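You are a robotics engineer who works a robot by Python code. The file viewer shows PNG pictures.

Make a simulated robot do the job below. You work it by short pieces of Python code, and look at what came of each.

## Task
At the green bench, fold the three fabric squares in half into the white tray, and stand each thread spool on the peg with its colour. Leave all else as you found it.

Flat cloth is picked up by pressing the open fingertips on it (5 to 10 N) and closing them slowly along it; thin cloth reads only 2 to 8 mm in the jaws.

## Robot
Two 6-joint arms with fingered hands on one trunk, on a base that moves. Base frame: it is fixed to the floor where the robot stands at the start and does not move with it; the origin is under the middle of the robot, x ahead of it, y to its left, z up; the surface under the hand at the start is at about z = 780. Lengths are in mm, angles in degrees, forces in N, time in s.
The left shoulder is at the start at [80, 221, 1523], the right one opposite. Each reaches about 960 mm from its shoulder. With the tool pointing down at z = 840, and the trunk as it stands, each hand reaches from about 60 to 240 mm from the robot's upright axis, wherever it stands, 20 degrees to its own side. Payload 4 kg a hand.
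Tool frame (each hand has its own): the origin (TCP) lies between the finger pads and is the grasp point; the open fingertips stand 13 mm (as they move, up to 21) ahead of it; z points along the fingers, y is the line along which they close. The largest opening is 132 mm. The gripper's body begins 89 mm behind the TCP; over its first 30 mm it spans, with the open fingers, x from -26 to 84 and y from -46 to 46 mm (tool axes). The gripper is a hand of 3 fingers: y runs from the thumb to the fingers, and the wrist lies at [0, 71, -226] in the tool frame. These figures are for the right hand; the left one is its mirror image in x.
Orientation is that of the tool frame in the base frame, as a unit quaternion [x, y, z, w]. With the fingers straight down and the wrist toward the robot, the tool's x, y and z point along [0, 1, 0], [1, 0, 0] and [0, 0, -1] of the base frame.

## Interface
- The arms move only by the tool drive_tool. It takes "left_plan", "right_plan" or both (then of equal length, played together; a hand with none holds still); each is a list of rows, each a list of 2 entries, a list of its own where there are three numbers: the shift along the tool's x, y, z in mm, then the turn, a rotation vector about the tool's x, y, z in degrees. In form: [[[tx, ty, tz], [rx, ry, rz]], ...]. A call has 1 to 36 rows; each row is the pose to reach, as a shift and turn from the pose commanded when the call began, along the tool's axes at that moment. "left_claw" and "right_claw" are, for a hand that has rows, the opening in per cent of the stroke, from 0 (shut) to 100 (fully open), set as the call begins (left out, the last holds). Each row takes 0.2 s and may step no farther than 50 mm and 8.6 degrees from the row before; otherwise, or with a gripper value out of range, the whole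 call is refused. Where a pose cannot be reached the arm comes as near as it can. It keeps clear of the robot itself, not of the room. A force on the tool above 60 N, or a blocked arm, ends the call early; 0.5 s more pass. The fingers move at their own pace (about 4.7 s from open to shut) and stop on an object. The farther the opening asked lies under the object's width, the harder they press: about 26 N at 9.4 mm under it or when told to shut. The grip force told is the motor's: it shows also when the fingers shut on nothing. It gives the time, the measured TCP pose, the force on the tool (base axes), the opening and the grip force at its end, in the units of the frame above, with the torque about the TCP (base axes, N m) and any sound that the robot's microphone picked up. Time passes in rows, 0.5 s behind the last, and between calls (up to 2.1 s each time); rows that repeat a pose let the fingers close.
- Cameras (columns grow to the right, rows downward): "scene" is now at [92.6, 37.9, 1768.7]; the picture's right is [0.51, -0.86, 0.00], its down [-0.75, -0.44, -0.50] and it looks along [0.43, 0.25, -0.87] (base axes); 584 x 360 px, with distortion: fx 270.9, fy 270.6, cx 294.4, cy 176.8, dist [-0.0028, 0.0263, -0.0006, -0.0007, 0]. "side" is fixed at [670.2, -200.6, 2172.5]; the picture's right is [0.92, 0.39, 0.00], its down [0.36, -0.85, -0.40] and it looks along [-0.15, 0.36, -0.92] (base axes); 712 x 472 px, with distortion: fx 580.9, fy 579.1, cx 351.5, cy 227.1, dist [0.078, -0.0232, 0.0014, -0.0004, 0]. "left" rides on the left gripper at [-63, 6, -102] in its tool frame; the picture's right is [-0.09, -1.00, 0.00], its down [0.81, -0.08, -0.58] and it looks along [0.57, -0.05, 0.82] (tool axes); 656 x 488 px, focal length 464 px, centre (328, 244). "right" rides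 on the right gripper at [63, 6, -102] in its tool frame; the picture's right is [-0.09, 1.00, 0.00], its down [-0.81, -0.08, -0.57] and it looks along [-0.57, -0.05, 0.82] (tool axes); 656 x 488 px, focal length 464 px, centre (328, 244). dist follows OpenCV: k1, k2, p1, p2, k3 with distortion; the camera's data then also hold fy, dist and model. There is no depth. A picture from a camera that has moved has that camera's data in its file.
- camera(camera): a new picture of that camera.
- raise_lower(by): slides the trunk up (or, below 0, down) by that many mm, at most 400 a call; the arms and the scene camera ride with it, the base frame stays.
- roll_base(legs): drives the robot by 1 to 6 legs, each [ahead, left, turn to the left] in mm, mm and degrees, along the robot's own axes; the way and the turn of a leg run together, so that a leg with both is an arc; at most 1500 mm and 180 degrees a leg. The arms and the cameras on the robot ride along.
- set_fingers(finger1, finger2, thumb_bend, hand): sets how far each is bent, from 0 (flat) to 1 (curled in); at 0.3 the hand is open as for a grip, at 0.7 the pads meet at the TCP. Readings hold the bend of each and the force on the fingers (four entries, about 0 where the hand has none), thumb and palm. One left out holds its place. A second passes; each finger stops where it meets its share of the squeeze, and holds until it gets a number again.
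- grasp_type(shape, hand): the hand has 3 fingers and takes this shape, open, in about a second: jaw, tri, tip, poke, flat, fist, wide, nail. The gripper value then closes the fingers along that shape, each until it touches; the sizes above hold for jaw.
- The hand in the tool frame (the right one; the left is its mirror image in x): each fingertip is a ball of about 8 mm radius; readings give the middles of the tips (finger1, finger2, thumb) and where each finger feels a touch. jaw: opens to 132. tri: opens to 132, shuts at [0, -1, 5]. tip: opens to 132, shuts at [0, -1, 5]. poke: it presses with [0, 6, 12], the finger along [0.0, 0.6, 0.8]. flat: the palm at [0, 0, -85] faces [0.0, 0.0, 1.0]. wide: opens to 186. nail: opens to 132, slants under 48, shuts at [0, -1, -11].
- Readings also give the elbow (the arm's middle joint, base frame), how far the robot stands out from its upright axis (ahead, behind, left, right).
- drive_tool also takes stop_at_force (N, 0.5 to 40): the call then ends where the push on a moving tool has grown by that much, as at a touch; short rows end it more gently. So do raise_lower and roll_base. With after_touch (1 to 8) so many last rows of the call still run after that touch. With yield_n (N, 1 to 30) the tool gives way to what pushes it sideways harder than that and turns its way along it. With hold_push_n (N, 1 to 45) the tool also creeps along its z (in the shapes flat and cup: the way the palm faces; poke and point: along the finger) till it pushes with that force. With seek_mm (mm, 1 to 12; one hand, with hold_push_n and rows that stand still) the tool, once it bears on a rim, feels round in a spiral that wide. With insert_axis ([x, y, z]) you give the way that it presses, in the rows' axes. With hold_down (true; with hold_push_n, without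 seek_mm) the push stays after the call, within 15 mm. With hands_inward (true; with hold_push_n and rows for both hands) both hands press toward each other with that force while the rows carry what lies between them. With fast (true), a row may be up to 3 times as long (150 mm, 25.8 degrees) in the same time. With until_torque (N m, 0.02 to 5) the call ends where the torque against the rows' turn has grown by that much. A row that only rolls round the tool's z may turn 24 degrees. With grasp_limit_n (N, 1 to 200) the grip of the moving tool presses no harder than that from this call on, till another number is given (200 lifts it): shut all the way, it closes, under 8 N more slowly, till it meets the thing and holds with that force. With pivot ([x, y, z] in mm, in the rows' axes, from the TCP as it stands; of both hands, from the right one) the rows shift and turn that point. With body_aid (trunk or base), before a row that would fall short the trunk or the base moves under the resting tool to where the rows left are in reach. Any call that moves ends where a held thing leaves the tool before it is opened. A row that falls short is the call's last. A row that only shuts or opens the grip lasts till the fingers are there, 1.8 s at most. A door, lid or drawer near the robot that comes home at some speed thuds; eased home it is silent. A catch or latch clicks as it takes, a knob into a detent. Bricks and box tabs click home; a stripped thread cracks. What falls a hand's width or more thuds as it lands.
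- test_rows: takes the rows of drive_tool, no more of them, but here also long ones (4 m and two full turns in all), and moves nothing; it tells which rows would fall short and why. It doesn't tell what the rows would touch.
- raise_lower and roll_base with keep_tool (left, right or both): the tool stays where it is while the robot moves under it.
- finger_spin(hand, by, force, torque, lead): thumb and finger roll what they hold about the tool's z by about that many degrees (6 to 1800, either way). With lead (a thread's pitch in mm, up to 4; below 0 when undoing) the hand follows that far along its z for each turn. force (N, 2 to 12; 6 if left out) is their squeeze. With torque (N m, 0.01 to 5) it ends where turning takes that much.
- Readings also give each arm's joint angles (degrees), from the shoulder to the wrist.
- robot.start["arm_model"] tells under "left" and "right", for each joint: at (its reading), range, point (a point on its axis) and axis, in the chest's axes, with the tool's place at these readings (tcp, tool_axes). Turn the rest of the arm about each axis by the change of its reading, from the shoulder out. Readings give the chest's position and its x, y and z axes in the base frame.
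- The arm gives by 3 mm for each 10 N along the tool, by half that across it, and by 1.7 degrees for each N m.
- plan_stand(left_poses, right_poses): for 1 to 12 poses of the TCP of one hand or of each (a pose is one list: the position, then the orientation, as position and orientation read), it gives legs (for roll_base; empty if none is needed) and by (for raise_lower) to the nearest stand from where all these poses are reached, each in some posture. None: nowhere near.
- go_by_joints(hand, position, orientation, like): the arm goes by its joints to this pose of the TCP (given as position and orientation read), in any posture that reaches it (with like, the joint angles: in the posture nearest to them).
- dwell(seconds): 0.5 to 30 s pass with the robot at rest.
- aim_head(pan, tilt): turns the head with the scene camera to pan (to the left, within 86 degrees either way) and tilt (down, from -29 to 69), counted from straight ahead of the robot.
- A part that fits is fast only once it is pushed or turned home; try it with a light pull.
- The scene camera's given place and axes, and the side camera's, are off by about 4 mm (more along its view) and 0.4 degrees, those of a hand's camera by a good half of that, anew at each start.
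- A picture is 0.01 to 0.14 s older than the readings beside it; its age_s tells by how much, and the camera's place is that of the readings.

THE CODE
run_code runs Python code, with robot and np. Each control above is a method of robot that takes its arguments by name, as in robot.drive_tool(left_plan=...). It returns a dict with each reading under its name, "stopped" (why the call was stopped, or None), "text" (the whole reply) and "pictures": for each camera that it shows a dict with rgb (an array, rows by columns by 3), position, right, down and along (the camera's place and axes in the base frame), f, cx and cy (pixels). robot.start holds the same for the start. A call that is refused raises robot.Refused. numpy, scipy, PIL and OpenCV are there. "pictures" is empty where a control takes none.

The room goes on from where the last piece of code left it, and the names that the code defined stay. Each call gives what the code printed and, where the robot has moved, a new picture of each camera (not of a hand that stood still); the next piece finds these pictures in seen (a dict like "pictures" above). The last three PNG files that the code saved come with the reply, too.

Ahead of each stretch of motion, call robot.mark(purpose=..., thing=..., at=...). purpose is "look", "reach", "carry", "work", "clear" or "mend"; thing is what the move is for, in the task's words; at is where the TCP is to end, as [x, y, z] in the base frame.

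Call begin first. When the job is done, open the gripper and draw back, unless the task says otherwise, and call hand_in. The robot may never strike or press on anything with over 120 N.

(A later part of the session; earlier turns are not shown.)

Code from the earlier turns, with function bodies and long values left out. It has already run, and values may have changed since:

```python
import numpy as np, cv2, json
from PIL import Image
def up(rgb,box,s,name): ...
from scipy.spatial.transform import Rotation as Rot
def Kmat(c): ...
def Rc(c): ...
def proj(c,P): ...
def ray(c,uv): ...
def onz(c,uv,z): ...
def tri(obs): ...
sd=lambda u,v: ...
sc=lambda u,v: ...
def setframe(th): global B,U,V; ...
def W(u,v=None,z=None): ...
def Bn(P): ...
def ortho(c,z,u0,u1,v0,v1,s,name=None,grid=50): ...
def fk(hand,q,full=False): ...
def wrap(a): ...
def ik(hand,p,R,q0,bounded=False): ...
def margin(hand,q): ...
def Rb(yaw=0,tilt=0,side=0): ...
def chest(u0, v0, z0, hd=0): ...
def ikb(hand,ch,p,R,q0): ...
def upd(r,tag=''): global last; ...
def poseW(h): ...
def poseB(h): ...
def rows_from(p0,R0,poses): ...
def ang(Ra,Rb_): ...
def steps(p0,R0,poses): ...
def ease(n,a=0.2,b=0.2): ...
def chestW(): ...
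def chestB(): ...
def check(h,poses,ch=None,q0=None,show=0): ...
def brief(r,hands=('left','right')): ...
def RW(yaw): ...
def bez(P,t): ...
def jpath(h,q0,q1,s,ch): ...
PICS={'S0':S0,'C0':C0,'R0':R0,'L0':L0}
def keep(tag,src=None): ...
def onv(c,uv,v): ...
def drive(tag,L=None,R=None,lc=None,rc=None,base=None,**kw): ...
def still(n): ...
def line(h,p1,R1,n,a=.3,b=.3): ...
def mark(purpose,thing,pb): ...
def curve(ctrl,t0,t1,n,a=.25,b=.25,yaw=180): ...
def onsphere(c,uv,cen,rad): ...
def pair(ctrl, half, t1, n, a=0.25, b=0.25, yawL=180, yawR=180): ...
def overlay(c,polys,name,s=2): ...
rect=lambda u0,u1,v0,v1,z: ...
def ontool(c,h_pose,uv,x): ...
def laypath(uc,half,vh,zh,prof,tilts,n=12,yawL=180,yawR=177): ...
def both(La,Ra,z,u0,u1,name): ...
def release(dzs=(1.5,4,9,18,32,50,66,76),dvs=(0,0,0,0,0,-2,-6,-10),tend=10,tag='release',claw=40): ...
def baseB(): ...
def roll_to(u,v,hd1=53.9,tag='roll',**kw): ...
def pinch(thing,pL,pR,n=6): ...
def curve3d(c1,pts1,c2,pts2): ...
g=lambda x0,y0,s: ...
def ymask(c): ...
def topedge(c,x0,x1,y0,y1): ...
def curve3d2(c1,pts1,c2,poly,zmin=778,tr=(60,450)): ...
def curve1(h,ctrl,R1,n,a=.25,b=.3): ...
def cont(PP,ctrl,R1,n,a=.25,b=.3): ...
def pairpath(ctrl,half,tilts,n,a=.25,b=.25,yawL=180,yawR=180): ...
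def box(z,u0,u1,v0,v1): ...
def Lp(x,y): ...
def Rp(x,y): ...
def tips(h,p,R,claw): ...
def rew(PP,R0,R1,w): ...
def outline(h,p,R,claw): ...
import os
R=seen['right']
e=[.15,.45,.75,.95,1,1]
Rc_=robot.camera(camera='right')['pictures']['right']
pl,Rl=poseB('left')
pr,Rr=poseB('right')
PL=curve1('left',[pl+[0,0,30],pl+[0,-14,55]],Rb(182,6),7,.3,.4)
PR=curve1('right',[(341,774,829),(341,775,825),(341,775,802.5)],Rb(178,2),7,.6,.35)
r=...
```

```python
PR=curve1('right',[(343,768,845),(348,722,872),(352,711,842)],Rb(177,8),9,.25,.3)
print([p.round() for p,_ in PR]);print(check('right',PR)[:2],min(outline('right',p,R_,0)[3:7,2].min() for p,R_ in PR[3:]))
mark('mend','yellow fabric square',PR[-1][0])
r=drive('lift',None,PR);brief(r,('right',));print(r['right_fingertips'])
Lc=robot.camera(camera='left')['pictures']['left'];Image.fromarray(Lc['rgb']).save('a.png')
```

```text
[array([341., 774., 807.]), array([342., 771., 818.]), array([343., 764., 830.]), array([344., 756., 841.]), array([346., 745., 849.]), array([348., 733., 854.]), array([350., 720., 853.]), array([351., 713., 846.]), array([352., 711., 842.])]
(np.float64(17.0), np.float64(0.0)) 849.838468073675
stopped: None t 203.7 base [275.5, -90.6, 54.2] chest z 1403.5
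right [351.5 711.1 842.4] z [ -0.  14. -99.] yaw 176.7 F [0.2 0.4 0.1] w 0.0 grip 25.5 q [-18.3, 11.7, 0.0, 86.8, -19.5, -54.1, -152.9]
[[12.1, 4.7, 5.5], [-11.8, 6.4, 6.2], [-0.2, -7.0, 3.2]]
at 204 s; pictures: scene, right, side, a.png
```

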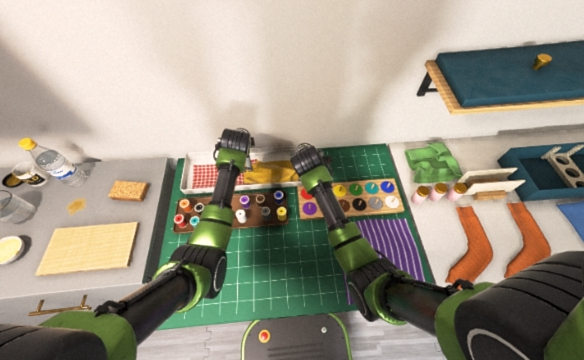

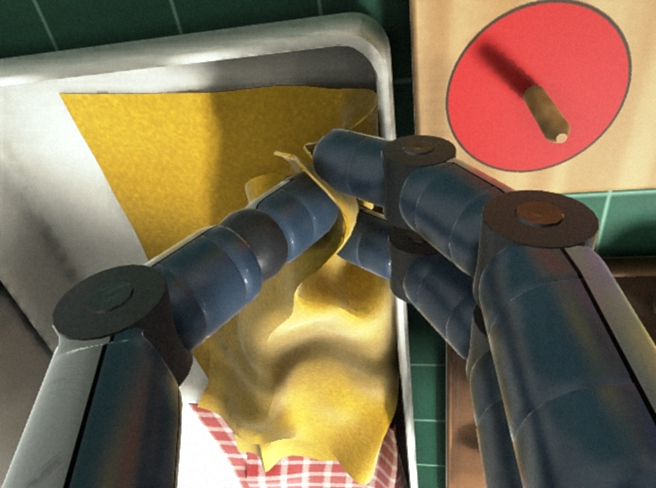

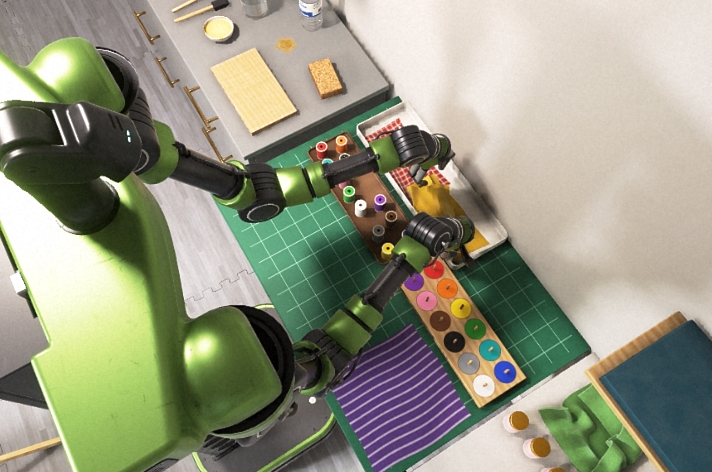

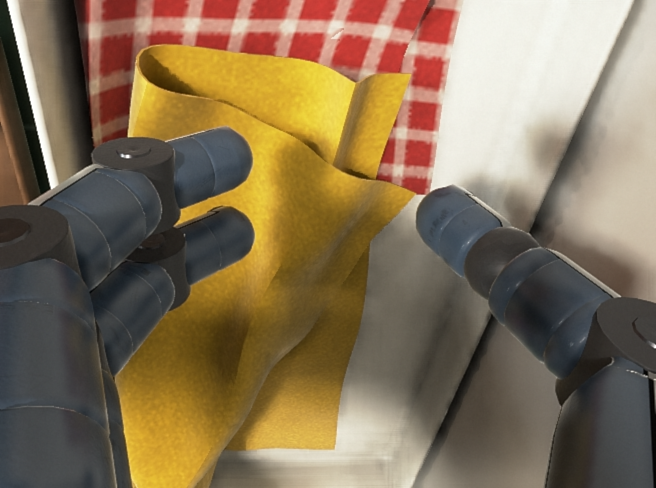

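```python
PICS['L52']=Lc
PR=curve1('right',[(351,726,840),(351,739,829)],Rb(177,4),5,.4,.4)
mark('mend','yellow fabric square',PR[-1][0])
r=drive('lean',None,PR);brief(r,('right',))
p0,R0=poseB('right')
PR=[(p0+[0,dv,dz],R0) for dv,dz in((0,0),(0,0),(0,0),(2,1),(6,4),(12,12),(19,24),(25,34),(28,38))]
r=drive('release',None,PR,rc=28);brief(r,('right',))
Lc=robot.camera(camera='left')['pictures']['left'];Rc_=robot.camera(camera='right')['pictures']['right']
def both2(Lc,Rc_,z,u0,u1,name):
    ims=[]
    for c in(Lc,Rc_):
        ortho(c,z,u0,u1,680,880,3,'/tmp/t.png',grid=25);ims.append(np.array(Image.open('/tmp/t.png')))
    os.remove('/tmp/t.png');Image.fromarray(np.vstack(ims)).save(name)
both2(Lc,Rc_,790,80,420,'b.png');Image.fromarray(Lc['rgb']).save('a.png')
```

```text
stopped: None t 205.3 base [275.5, -90.6, 54.2] chest z 1403.5
right [351.7 739.  828.6] z [  -0.    7. -100.] yaw 177.3 F [ 0.2 -1.1  0.1] w 0.0 grip 25.8 q [-16.8, 18.3, 0.0, 76.6, -16.8, -53.5, -155.2]
stopped: None t 208.2 base [275.5, -90.6, 54.2] chest z 1403.5
right [351.4 767.4 866.1] z [   0.    7. -100.] yaw 177.3 F [-0.  -0.3 -0.4] w 38.1 grip 0.1 q [-15.9, 22.9, 0.0, 76.0, -15.4, -57.1, -157.6]
at 208 s; pictures: scene, right, side, b.png, a.png
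```

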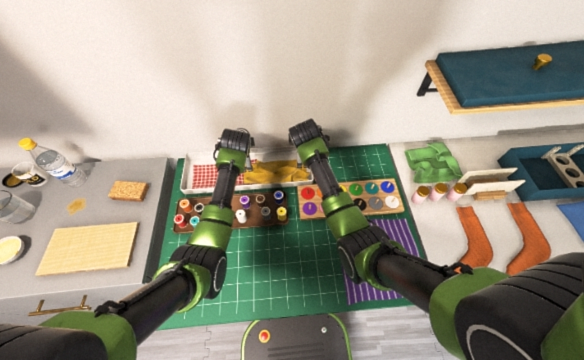

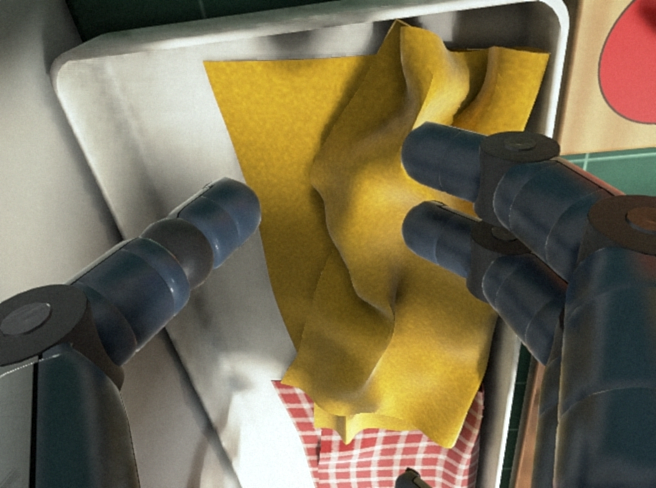

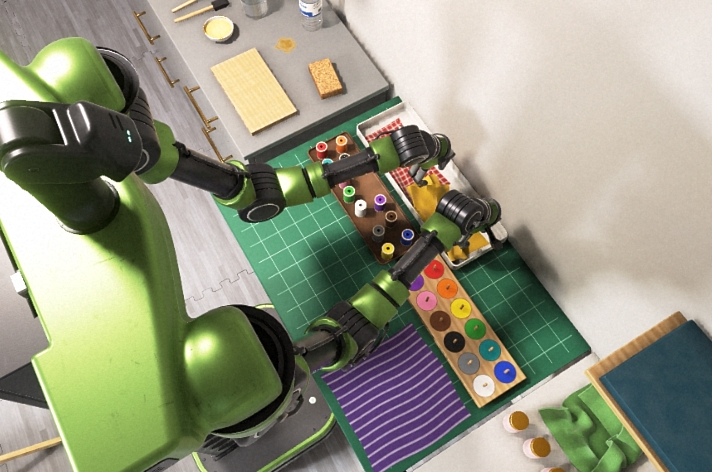

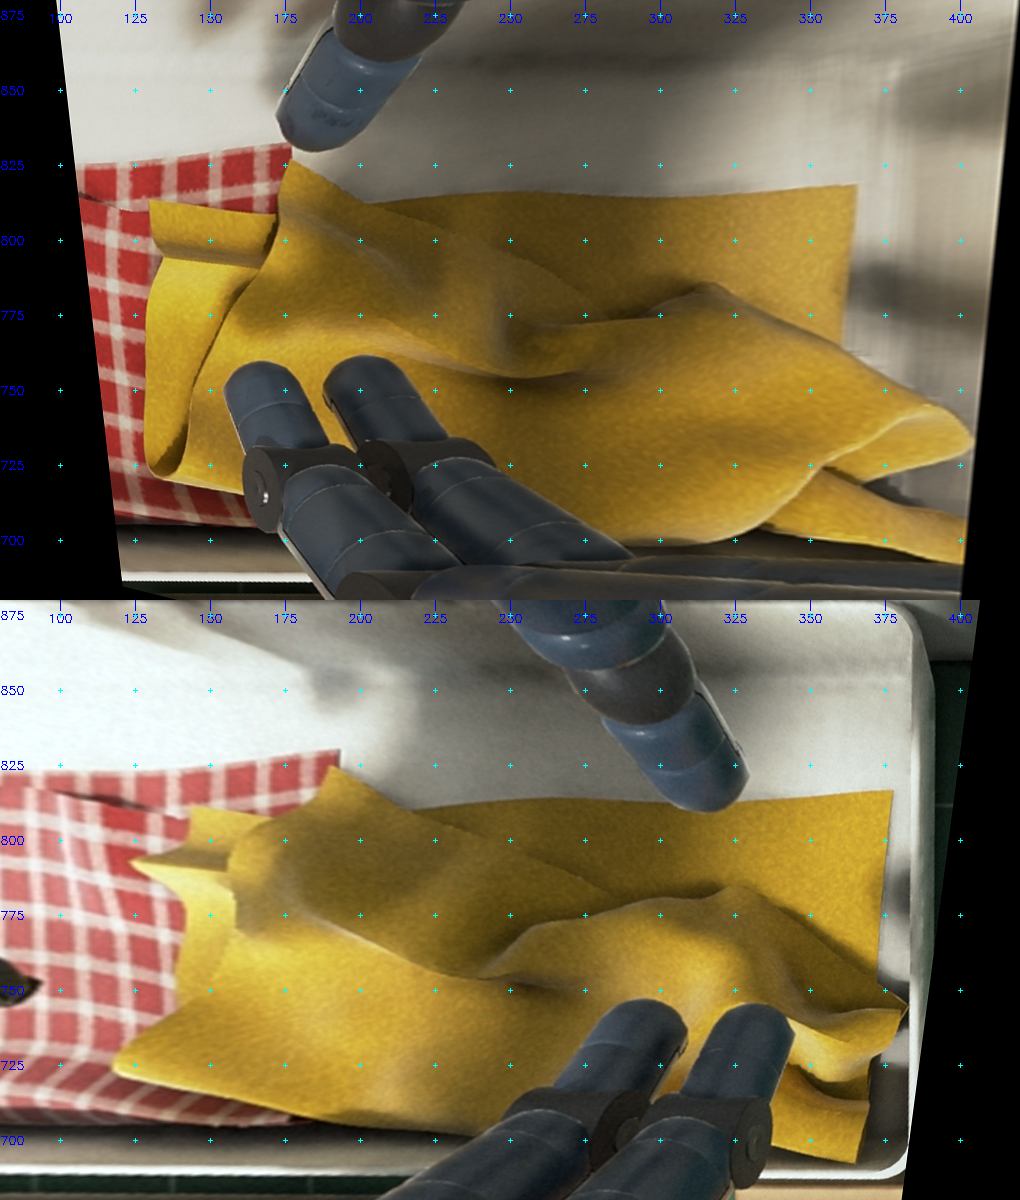

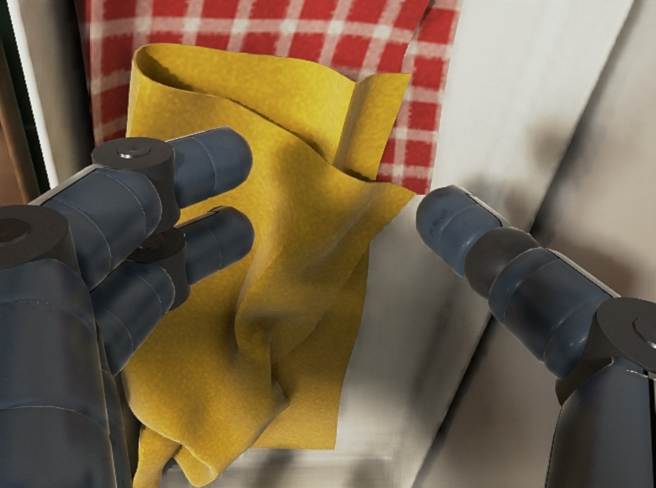

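```python
L=Lc;R=Rc_;PICS['L53']=L;PICS['R53']=R
up(R['rgb'],(280,0,570,260),4,'a.png');up(L['rgb'],(110,300,350,488),5,'b.png')
for nm,l,r_ in [('tl',(416,195),(281,381)),('hemkink',(288,401),(311,180)),('lowerR',(336,449),(204,61)),('lowL',(410,73),(314,428)),('ridgeend',(208,487),(402,28))]:
    P,e=tri([(L,l),(R,r_)]);print(nm,Bn(P),e)
```

```text
tl [181.4 829.  782.4] [array([-3.5, -0.8]), array([-2.3,  0.8])]
hemkink [321.5 785.5 784.9] [array([-0.5, -0.1]), array([-0.7,  0.1])]
lowerR [375.9 820.6 783.2] [array([-2.6, -0.8]), array([-4.5,  1. ])]
lowL [131.1 815.  782.7] [array([-1.9, -0.4]), array([-1. ,  0.3])]
ridgeend [381.9 742.1 801.9] [array([ 2.4, -0.2]), array([ 4.5, -0.4])]
at 208 s; pictures: a.png, b.png
```

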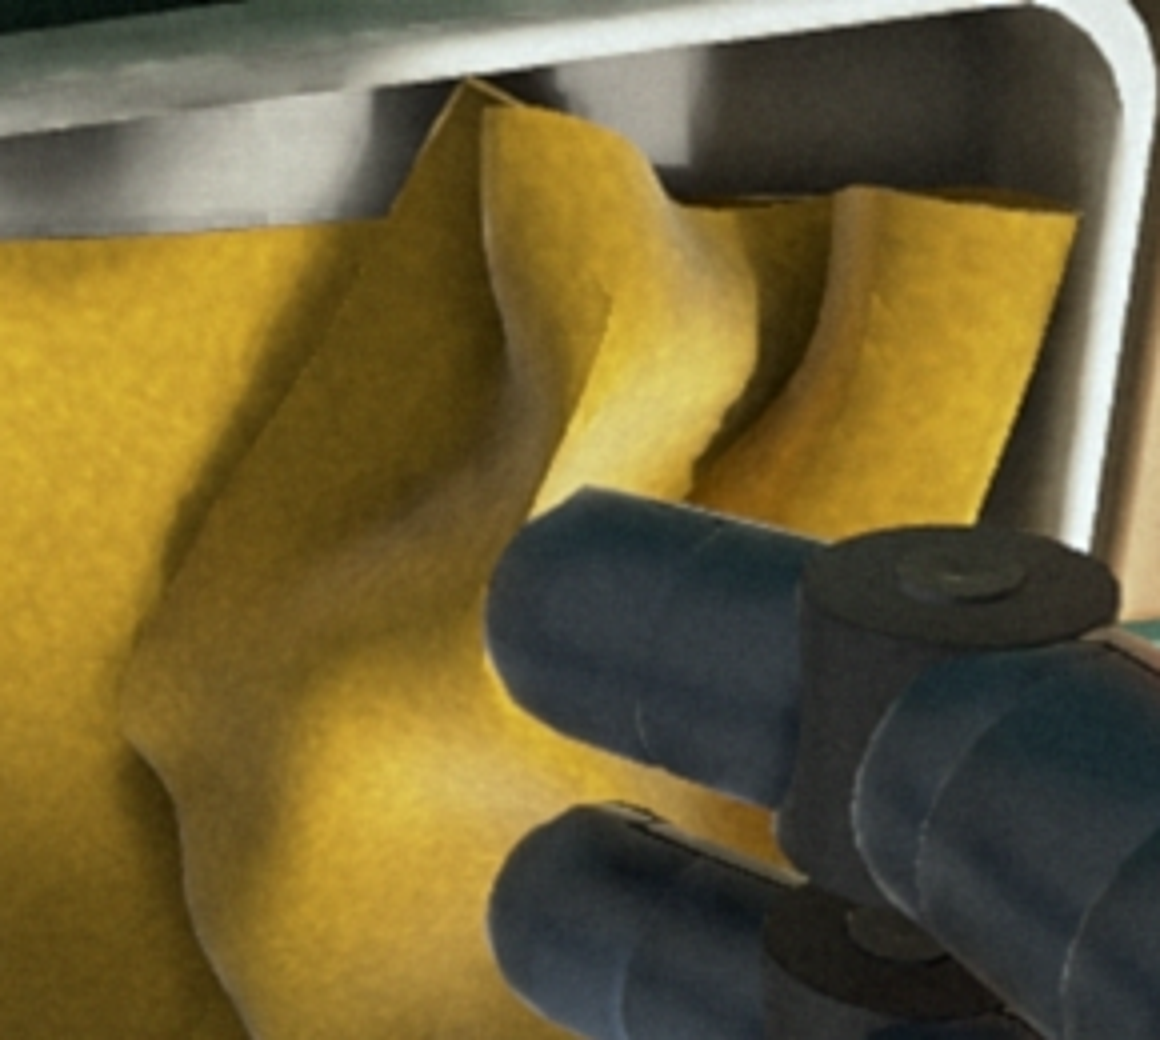

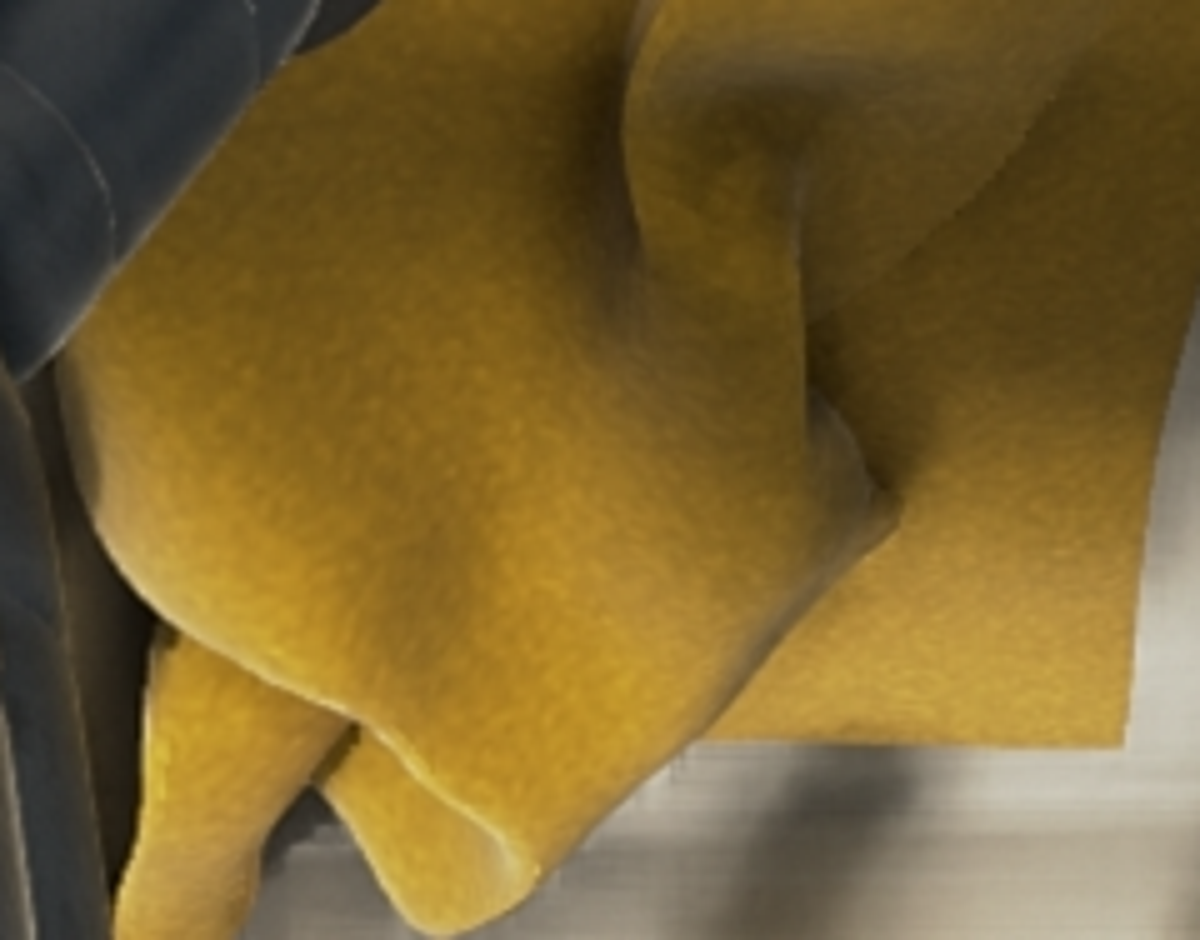

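```python
pl,Rl=poseB('left');pr,Rr=poseB('right')
RL0=Rb(181,7);RR0=Rb(148,7)
PL=curve1('left',[(200,790,853),(205,792,845),(205,792,801)],RL0,10,.3,.35)
PR=curve1('right',[(345,770,862),(338,768,840),(331,759,801)],RR0,10,.3,.35)
PR=rew(PR,Rr,RR0,[.05,.2,.42,.64,.82,.94,1,1,1,1])
cl=check('left',PL+[((167,794,798),Rb(204,7))]);cr=check('right',PR+[((325,802,798),Rb(180,7))]);print(cl[:2],cr[:2],steps(pr,Rr,PR))
mark('mend','yellow fabric square',(325,802,798))
r=drive('down',PL,PR,0,0);brief(r)
if not r['stopped']:
    r=upd(robot.drive_tool(left_plan=still(4),right_plan=still(4),hold_push_n=4.5),'press');brief(r)
    print(r['left_fingertips'],r['right_fingertips'])
```

```text
(np.float64(9.3), np.float64(0.0)) (np.float64(17.0), np.float64(0.0)) (np.float64(9.142206089325557), np.float64(6.482150827219878))
stopped: None t 210.8 base [275.5, -90.6, 54.2] chest z 1403.5
left [204.6 791.3 801.3] z [  0.  12. -99.] yaw -179.0 F [-0.1 -0.2  0.2] w 0.0 grip 14.0 q [-16.7, 27.1, 0.0, 57.7, -19.5, -40.6, -152.8]
right [330.2 759.4 804.4] z [  0.  12. -99.] yaw 147.6 F [-0.5 -1.1  5.8] w 0.0 grip 26.0 q [-21.9, 25.7, 0.0, 60.6, -40.3, -59.8, -111.8]
stopped: None t 212.1 base [275.5, -90.6, 54.2] chest z 1403.6
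left [204.9 791.7 797.4] z [ -0.  12. -99.] yaw -179.0 F [-1.  -1.6  5.2] w 0.0 grip 26.0 q [-16.7, 27.5, 0.0, 56.3, -20.0, -39.8, -152.2]
right [330.2 758.7 804.5] z [  0.  12. -99.] yaw 147.6 F [ 0.1 -0.1  4.5] w 0.0 grip 26.0 q [-21.9, 25.6, 0.0, 60.7, -40.2, -59.8, -111.8]
[[-11.5, 1.2, 4.3], [12.7, -1.6, 3.7], [-0.3, 1.5, 3.1]] [[12.4, 2.8, 4.6], [-12.5, -0.4, 4.8], [0.0, -0.2, 3.5]]
at 212 s; pictures: scene, right, left, side
```

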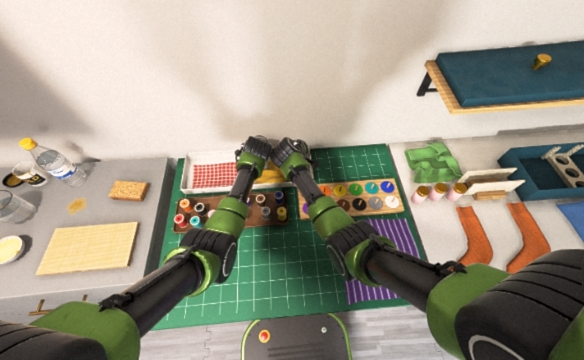

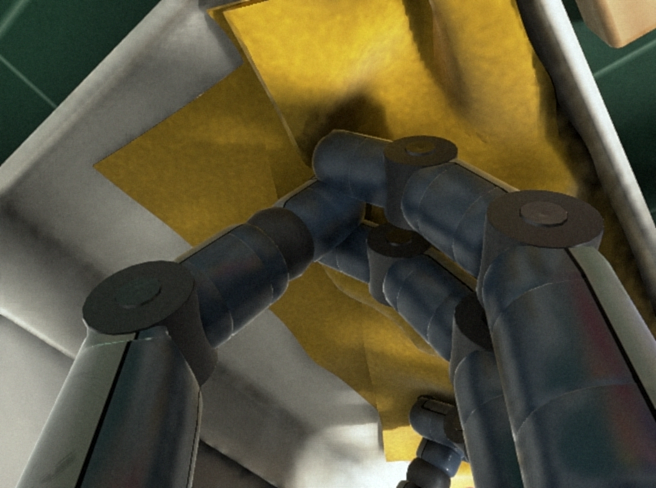

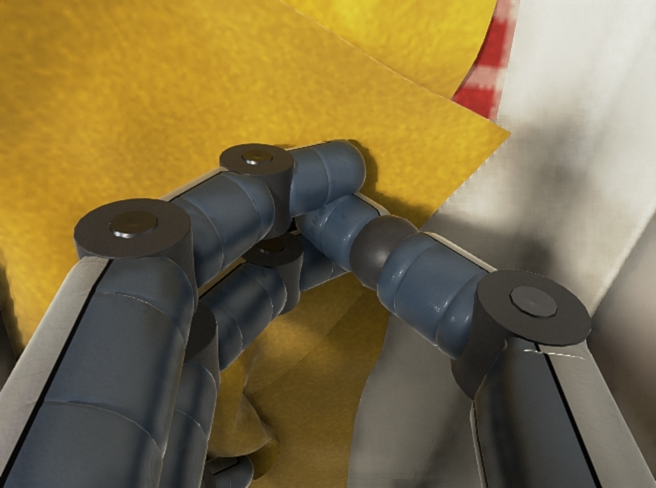

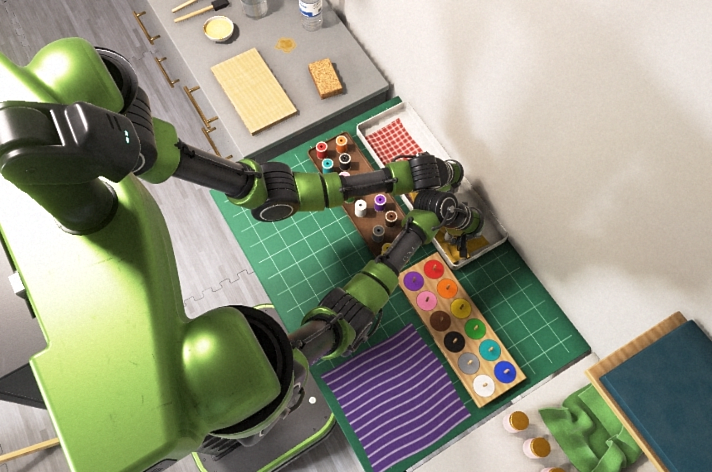

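```python
keep('54');R=seen['right'];L=seen['left']
up(R['rgb'],(80,0,440,300),3,'a.png');ortho(R,792,280,400,700,840,7,'b.png',grid=10)
up(seen['scene']['rgb'],(220,120,330,220),8,'c.png')
```

```text
at 212 s; pictures: a.png, b.png, c.png
```

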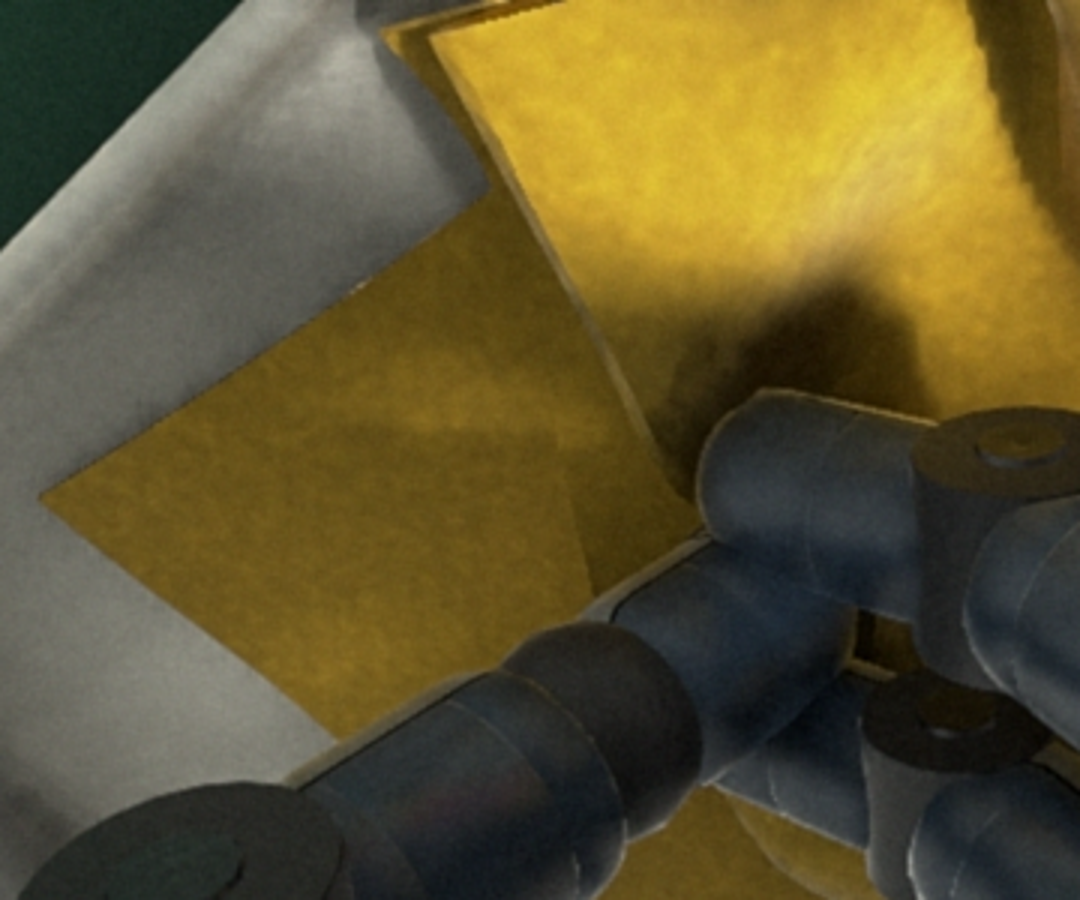

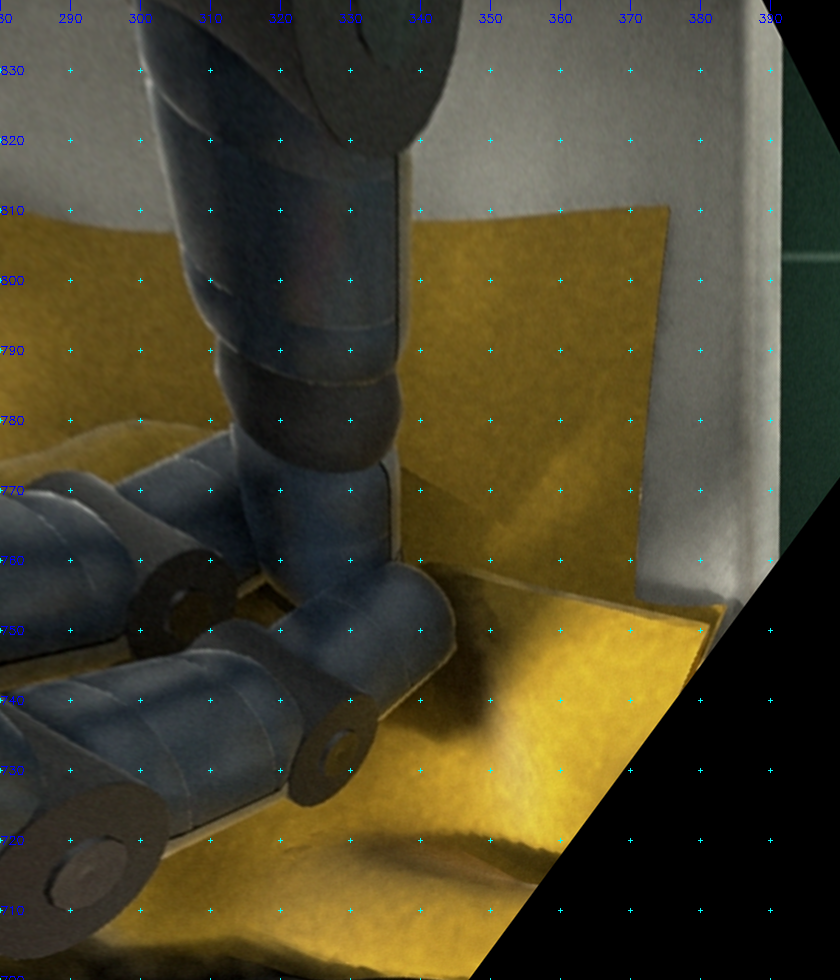

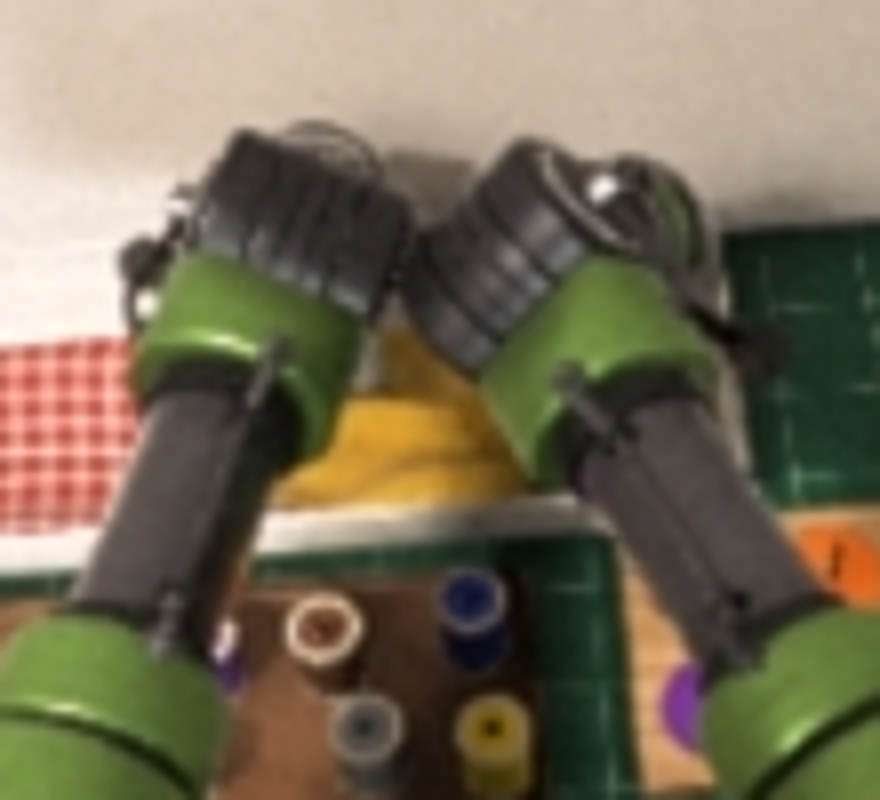

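```python
pl,Rl=poseB('left');pr,Rr=poseB('right')
cL=Bn(onz(L,(510,133),786)[0]);print('tl',cL)
off=Rot.from_euler('z',22,degrees=True).apply(np.r_[(pl-cL)[:2],0])[:2]
eL=np.r_[np.array([131,817])+off,pl[2]];eR=np.array([325,797,pr[2]]);print(eL,eR)
PL=line('left',eL,Rb(203,7),11,.25,.3);PR=line('right',eR,Rb(171,7),11,.25,.3)
print(check('left',PL)[:2],check('right',PR)[:2])
print([round(np.linalg.norm((a+A@[0,71,-226])-(b+B@[0,71,-226]))) for (a,A),(b,B) in zip([(pl,Rl)]+PL,[(pr,Rr)]+PR)])
r=drive('stroke',PL,PR,hold_push_n=4.5);brief(r)
```

```text
tl [183.  840.3 786. ]
[169.5 780.2 797.4] [325.  797.  804.5]
(np.float64(20.7), np.float64(0.0)) (np.float64(34.8), np.float64(0.0))
[89, 90, 91, 94, 96, 100, 103, 106, 110, 114, 116, 117]
stopped: None t 215.2 base [275.5, -90.6, 54.2] chest z 1403.5
left [171.2 782.3 797.5] z [  1.  12. -99.] yaw -156.8 F [ 3.7 -0.   4.8] w 0.0 grip 26.3 q [-16.0, 25.9, 0.0, 59.0, -34.0, -49.5, -125.9]
right [326.2 797.6 798.5] z [ -0.  12. -99.] yaw 170.7 F [-0.1 -0.7  0.6] w 0.0 grip 26.2 q [-18.6, 29.9, 0.0, 52.6, -29.5, -42.6, -136.7]
at 215 s; pictures: scene, right, left, side
```

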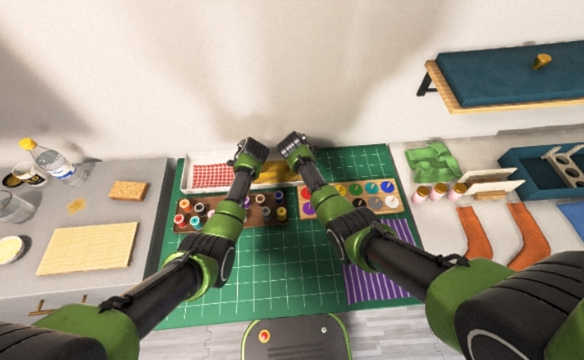

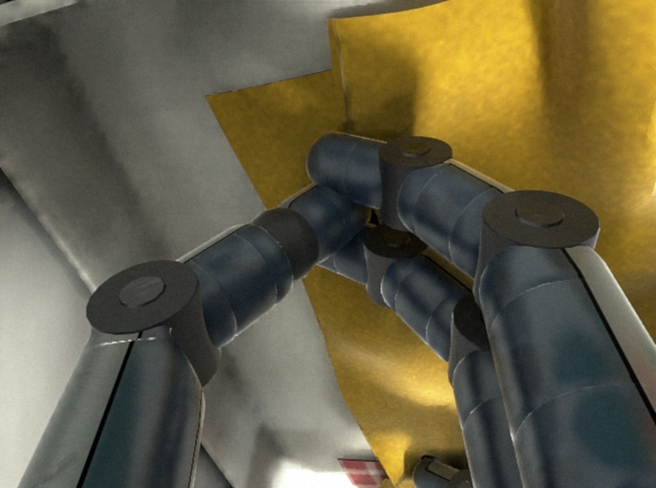

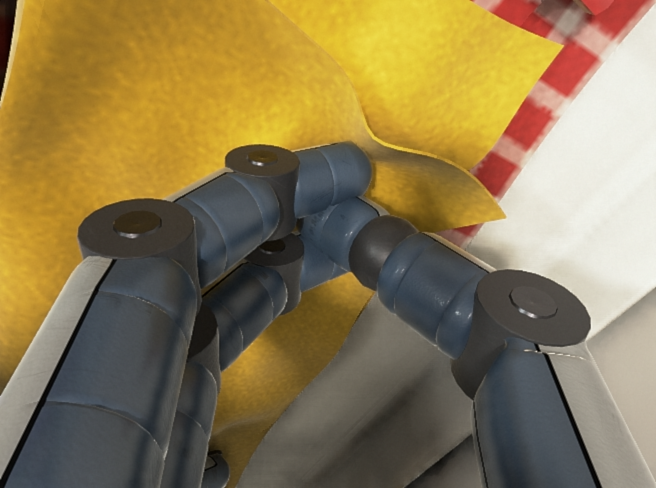

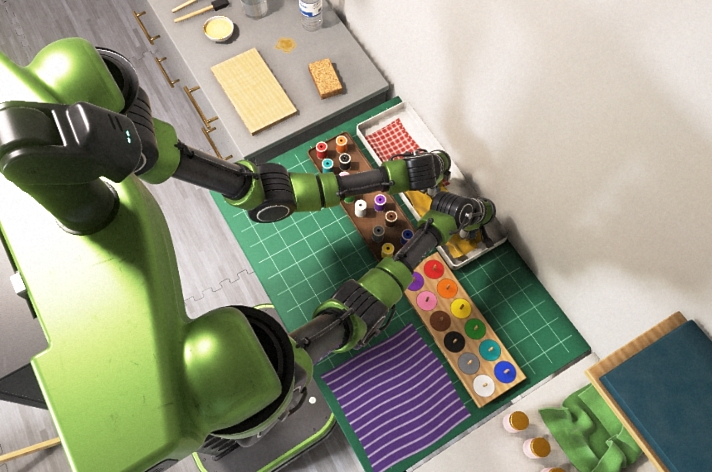

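```python
keep('55');R=seen['right'];L=seen['left']
print('R top',Bn(onz(R,(331,19),790)[0]),'R low',Bn(onz(R,(207,96),785)[0]))
print('L top',Bn(onz(L,(506,217),788)[0]),'L low',Bn(onz(L,(563,44),787)[0]))
both2(L,R,787,80,420,'b.png')
ortho(L,787,100,240,700,850,6,'a.png',grid=10)
```

```text
R top [370.4 786.8 790. ] R low [359.5 822.9 785. ]
L top [153.7 835.2 788. ] L low [109.7 813.5 787. ]
at 215 s; pictures: b.png, a.png
```

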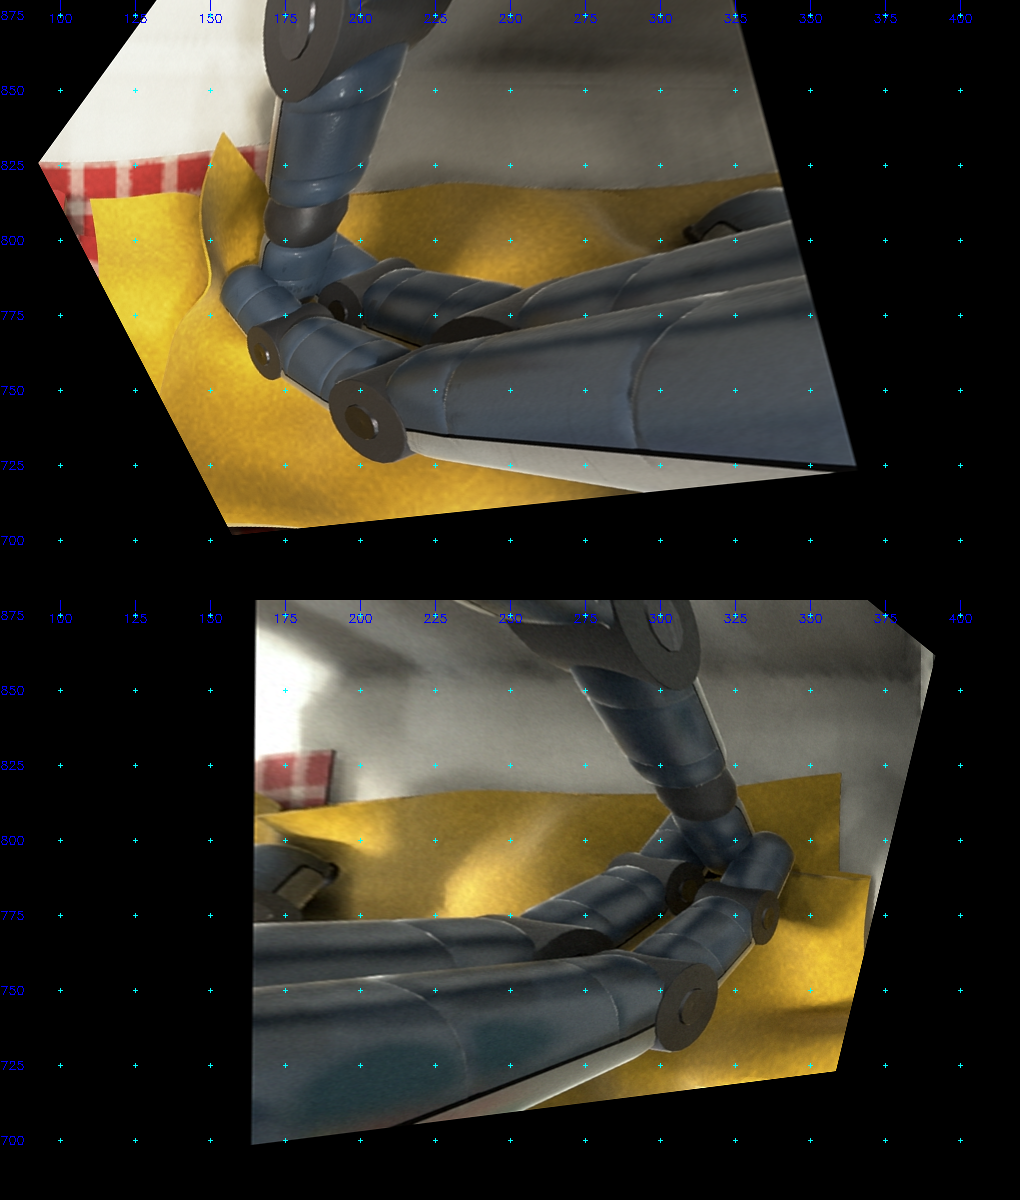

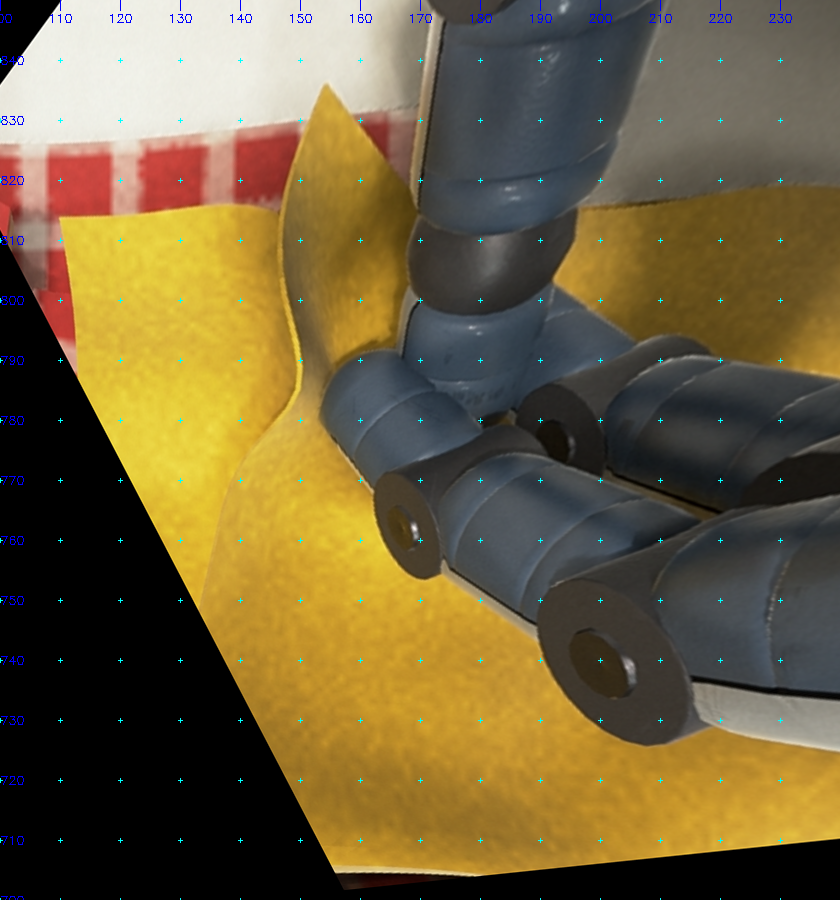

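```python
pr,Rr=poseB('right')
R1=Rb(172,12,6);p1=np.array([346,809,795.])-R1@np.array([12.3,1,4.3])
PR=curve1('right',[pr+[2,4,18],p1+[0,1,16],p1],R1,5,.4,.4)
print(p1,check('right',PR)[:2],outline('right',p1,R1,0)[:,1].max()+10)
mark('mend','yellow fabric square',p1)
r=drive('pin',None,PR);brief(r,('right',))
pl,Rl=poseB('left')
e=[0,0]+list(ease(9,.25,.3))
PL=[(pl+np.array([-43*s,-17*s,0]),Rl) for s in e];print(check('left',PL)[:2])
r=upd(robot.drive_tool(left_plan=rows_from(pl,Rl,PL),right_plan=still(len(e)),hold_push_n=5),'stroke');brief(r)
Lc=robot.camera(camera='left')['pictures']['left'];Rc_=robot.camera(camera='right')['pictures']['right']
both2(Lc,Rc_,787,60,400,'b.png')
```

```text
[334.5 810.7 801. ] (np.float64(33.0), np.float64(0.0)) 855.6050137171161
stopped: None t 217.1 base [275.5, -90.6, 54.2] chest z 1403.5
right [334.6 810.6 800.6] z [-10.  20. -97.] yaw 170.7 F [-0.2  0.2  0.2] w 0.0 grip 25.9 q [-15.7, 27.3, 0.0, 55.8, -24.3, -35.5, -138.9]
(np.float64(39.5), np.float64(0.0))
stopped: None t 219.9 base [275.5, -90.6, 54.2] chest z 1403.6
left [128.1 764.9 797.5] z [  0.  13. -99.] yaw -156.7 F [3.5 0.5 6. ] w 0.0 grip 25.9 q [-11.9, 20.8, 0.0, 66.7, -30.1, -49.4, -132.2]
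right [334.  811.4 798.4] z [-10.  20. -97.] yaw 170.6 F [-0.9 -3.2  6. ] w 0.0 grip 25.9 q [-15.7, 27.9, 0.0, 54.3, -25.1, -34.8, -138.1]
at 220 s; pictures: scene, right, left, side, b.png
```

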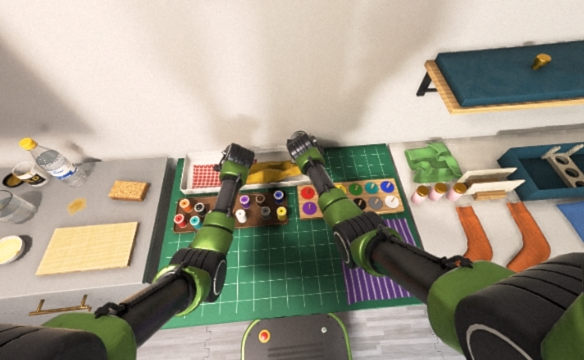

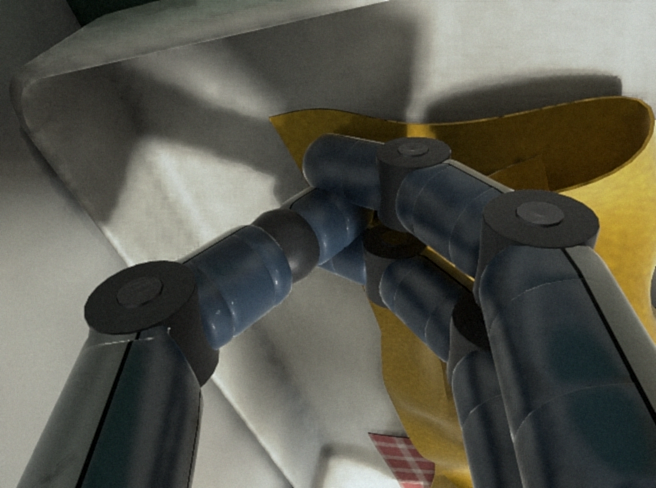

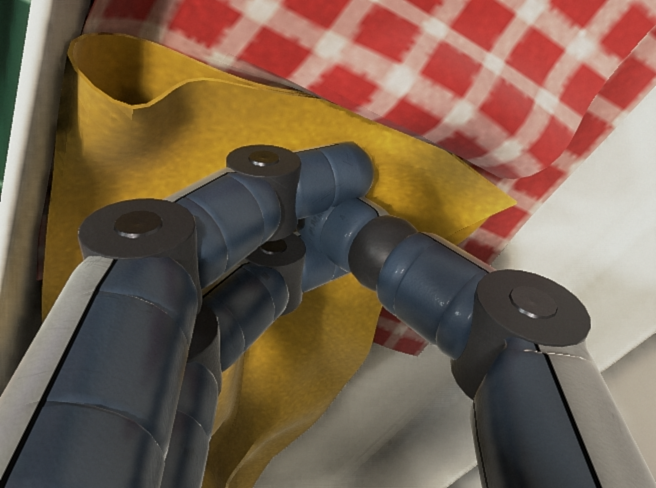

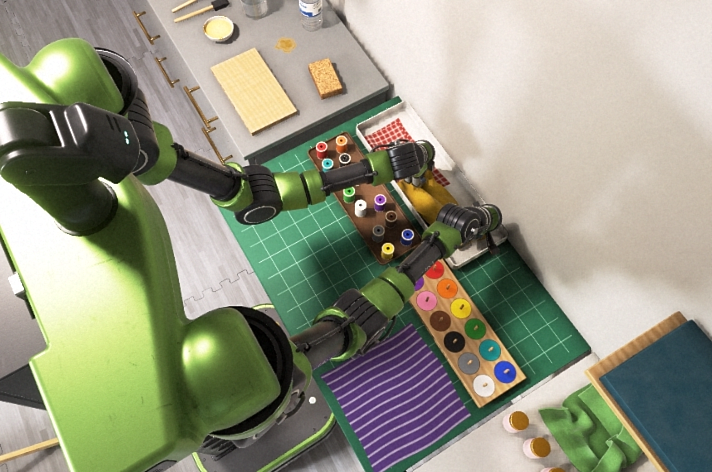

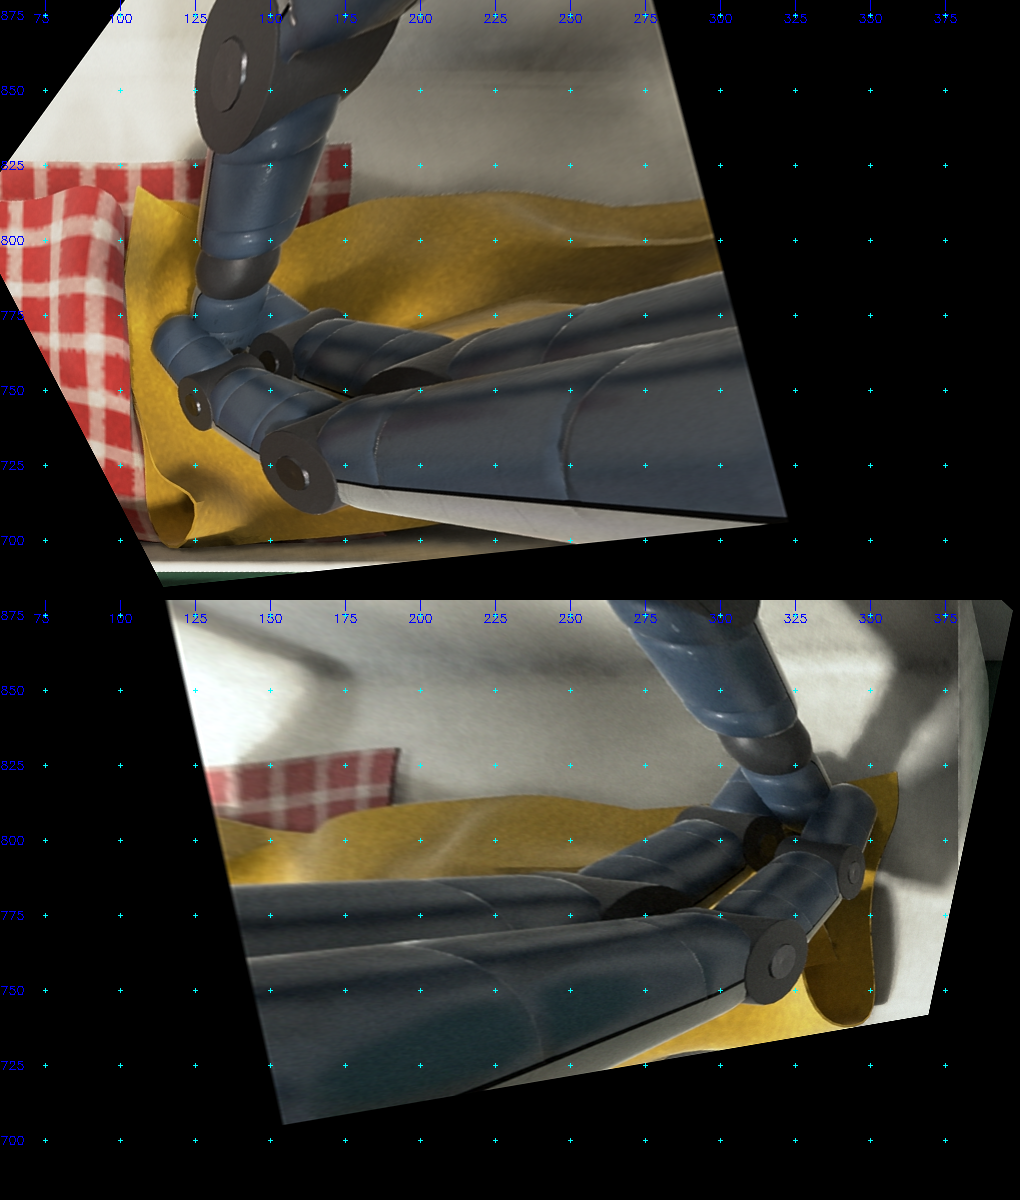

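```python
pr,Rr=poseB('right')
PR=curve1('right',[pr+[0,0,45],(332,790,862),(332,768,860)],Rb(177,8),7,.3,.35)
print(check('right',PR)[:2],steps(pr,Rr,PR))
mark('mend','yellow fabric square',PR[-1][0])
r=drive('up',None,PR,rc=25);brief(r,('right',))
Rc_=robot.camera(camera='right')['pictures']['right'];PICS['R57']=Rc_
ortho(Rc_,787,200,400,690,850,5,'a.png',grid=10)
up(Rc_['rgb'],(200,0,540,300),3,'b.png')
```

```text
(np.float64(19.8), np.float64(0.0)) (np.float64(15.905984648904946), np.float64(1.7175632868450563))
stopped: None t 222.3 base [275.5, -90.6, 54.2] chest z 1403.5
right [332.4 767.8 857.9] z [ -0.  14. -99.] yaw 177.0 F [ 0.6  0.4 -0.7] w 32.7 grip 0.0 q [-18.4, 21.5, 0.0, 75.5, -19.8, -52.3, -152.6]
at 222 s; pictures: scene, right, side, a.png, b.png
```

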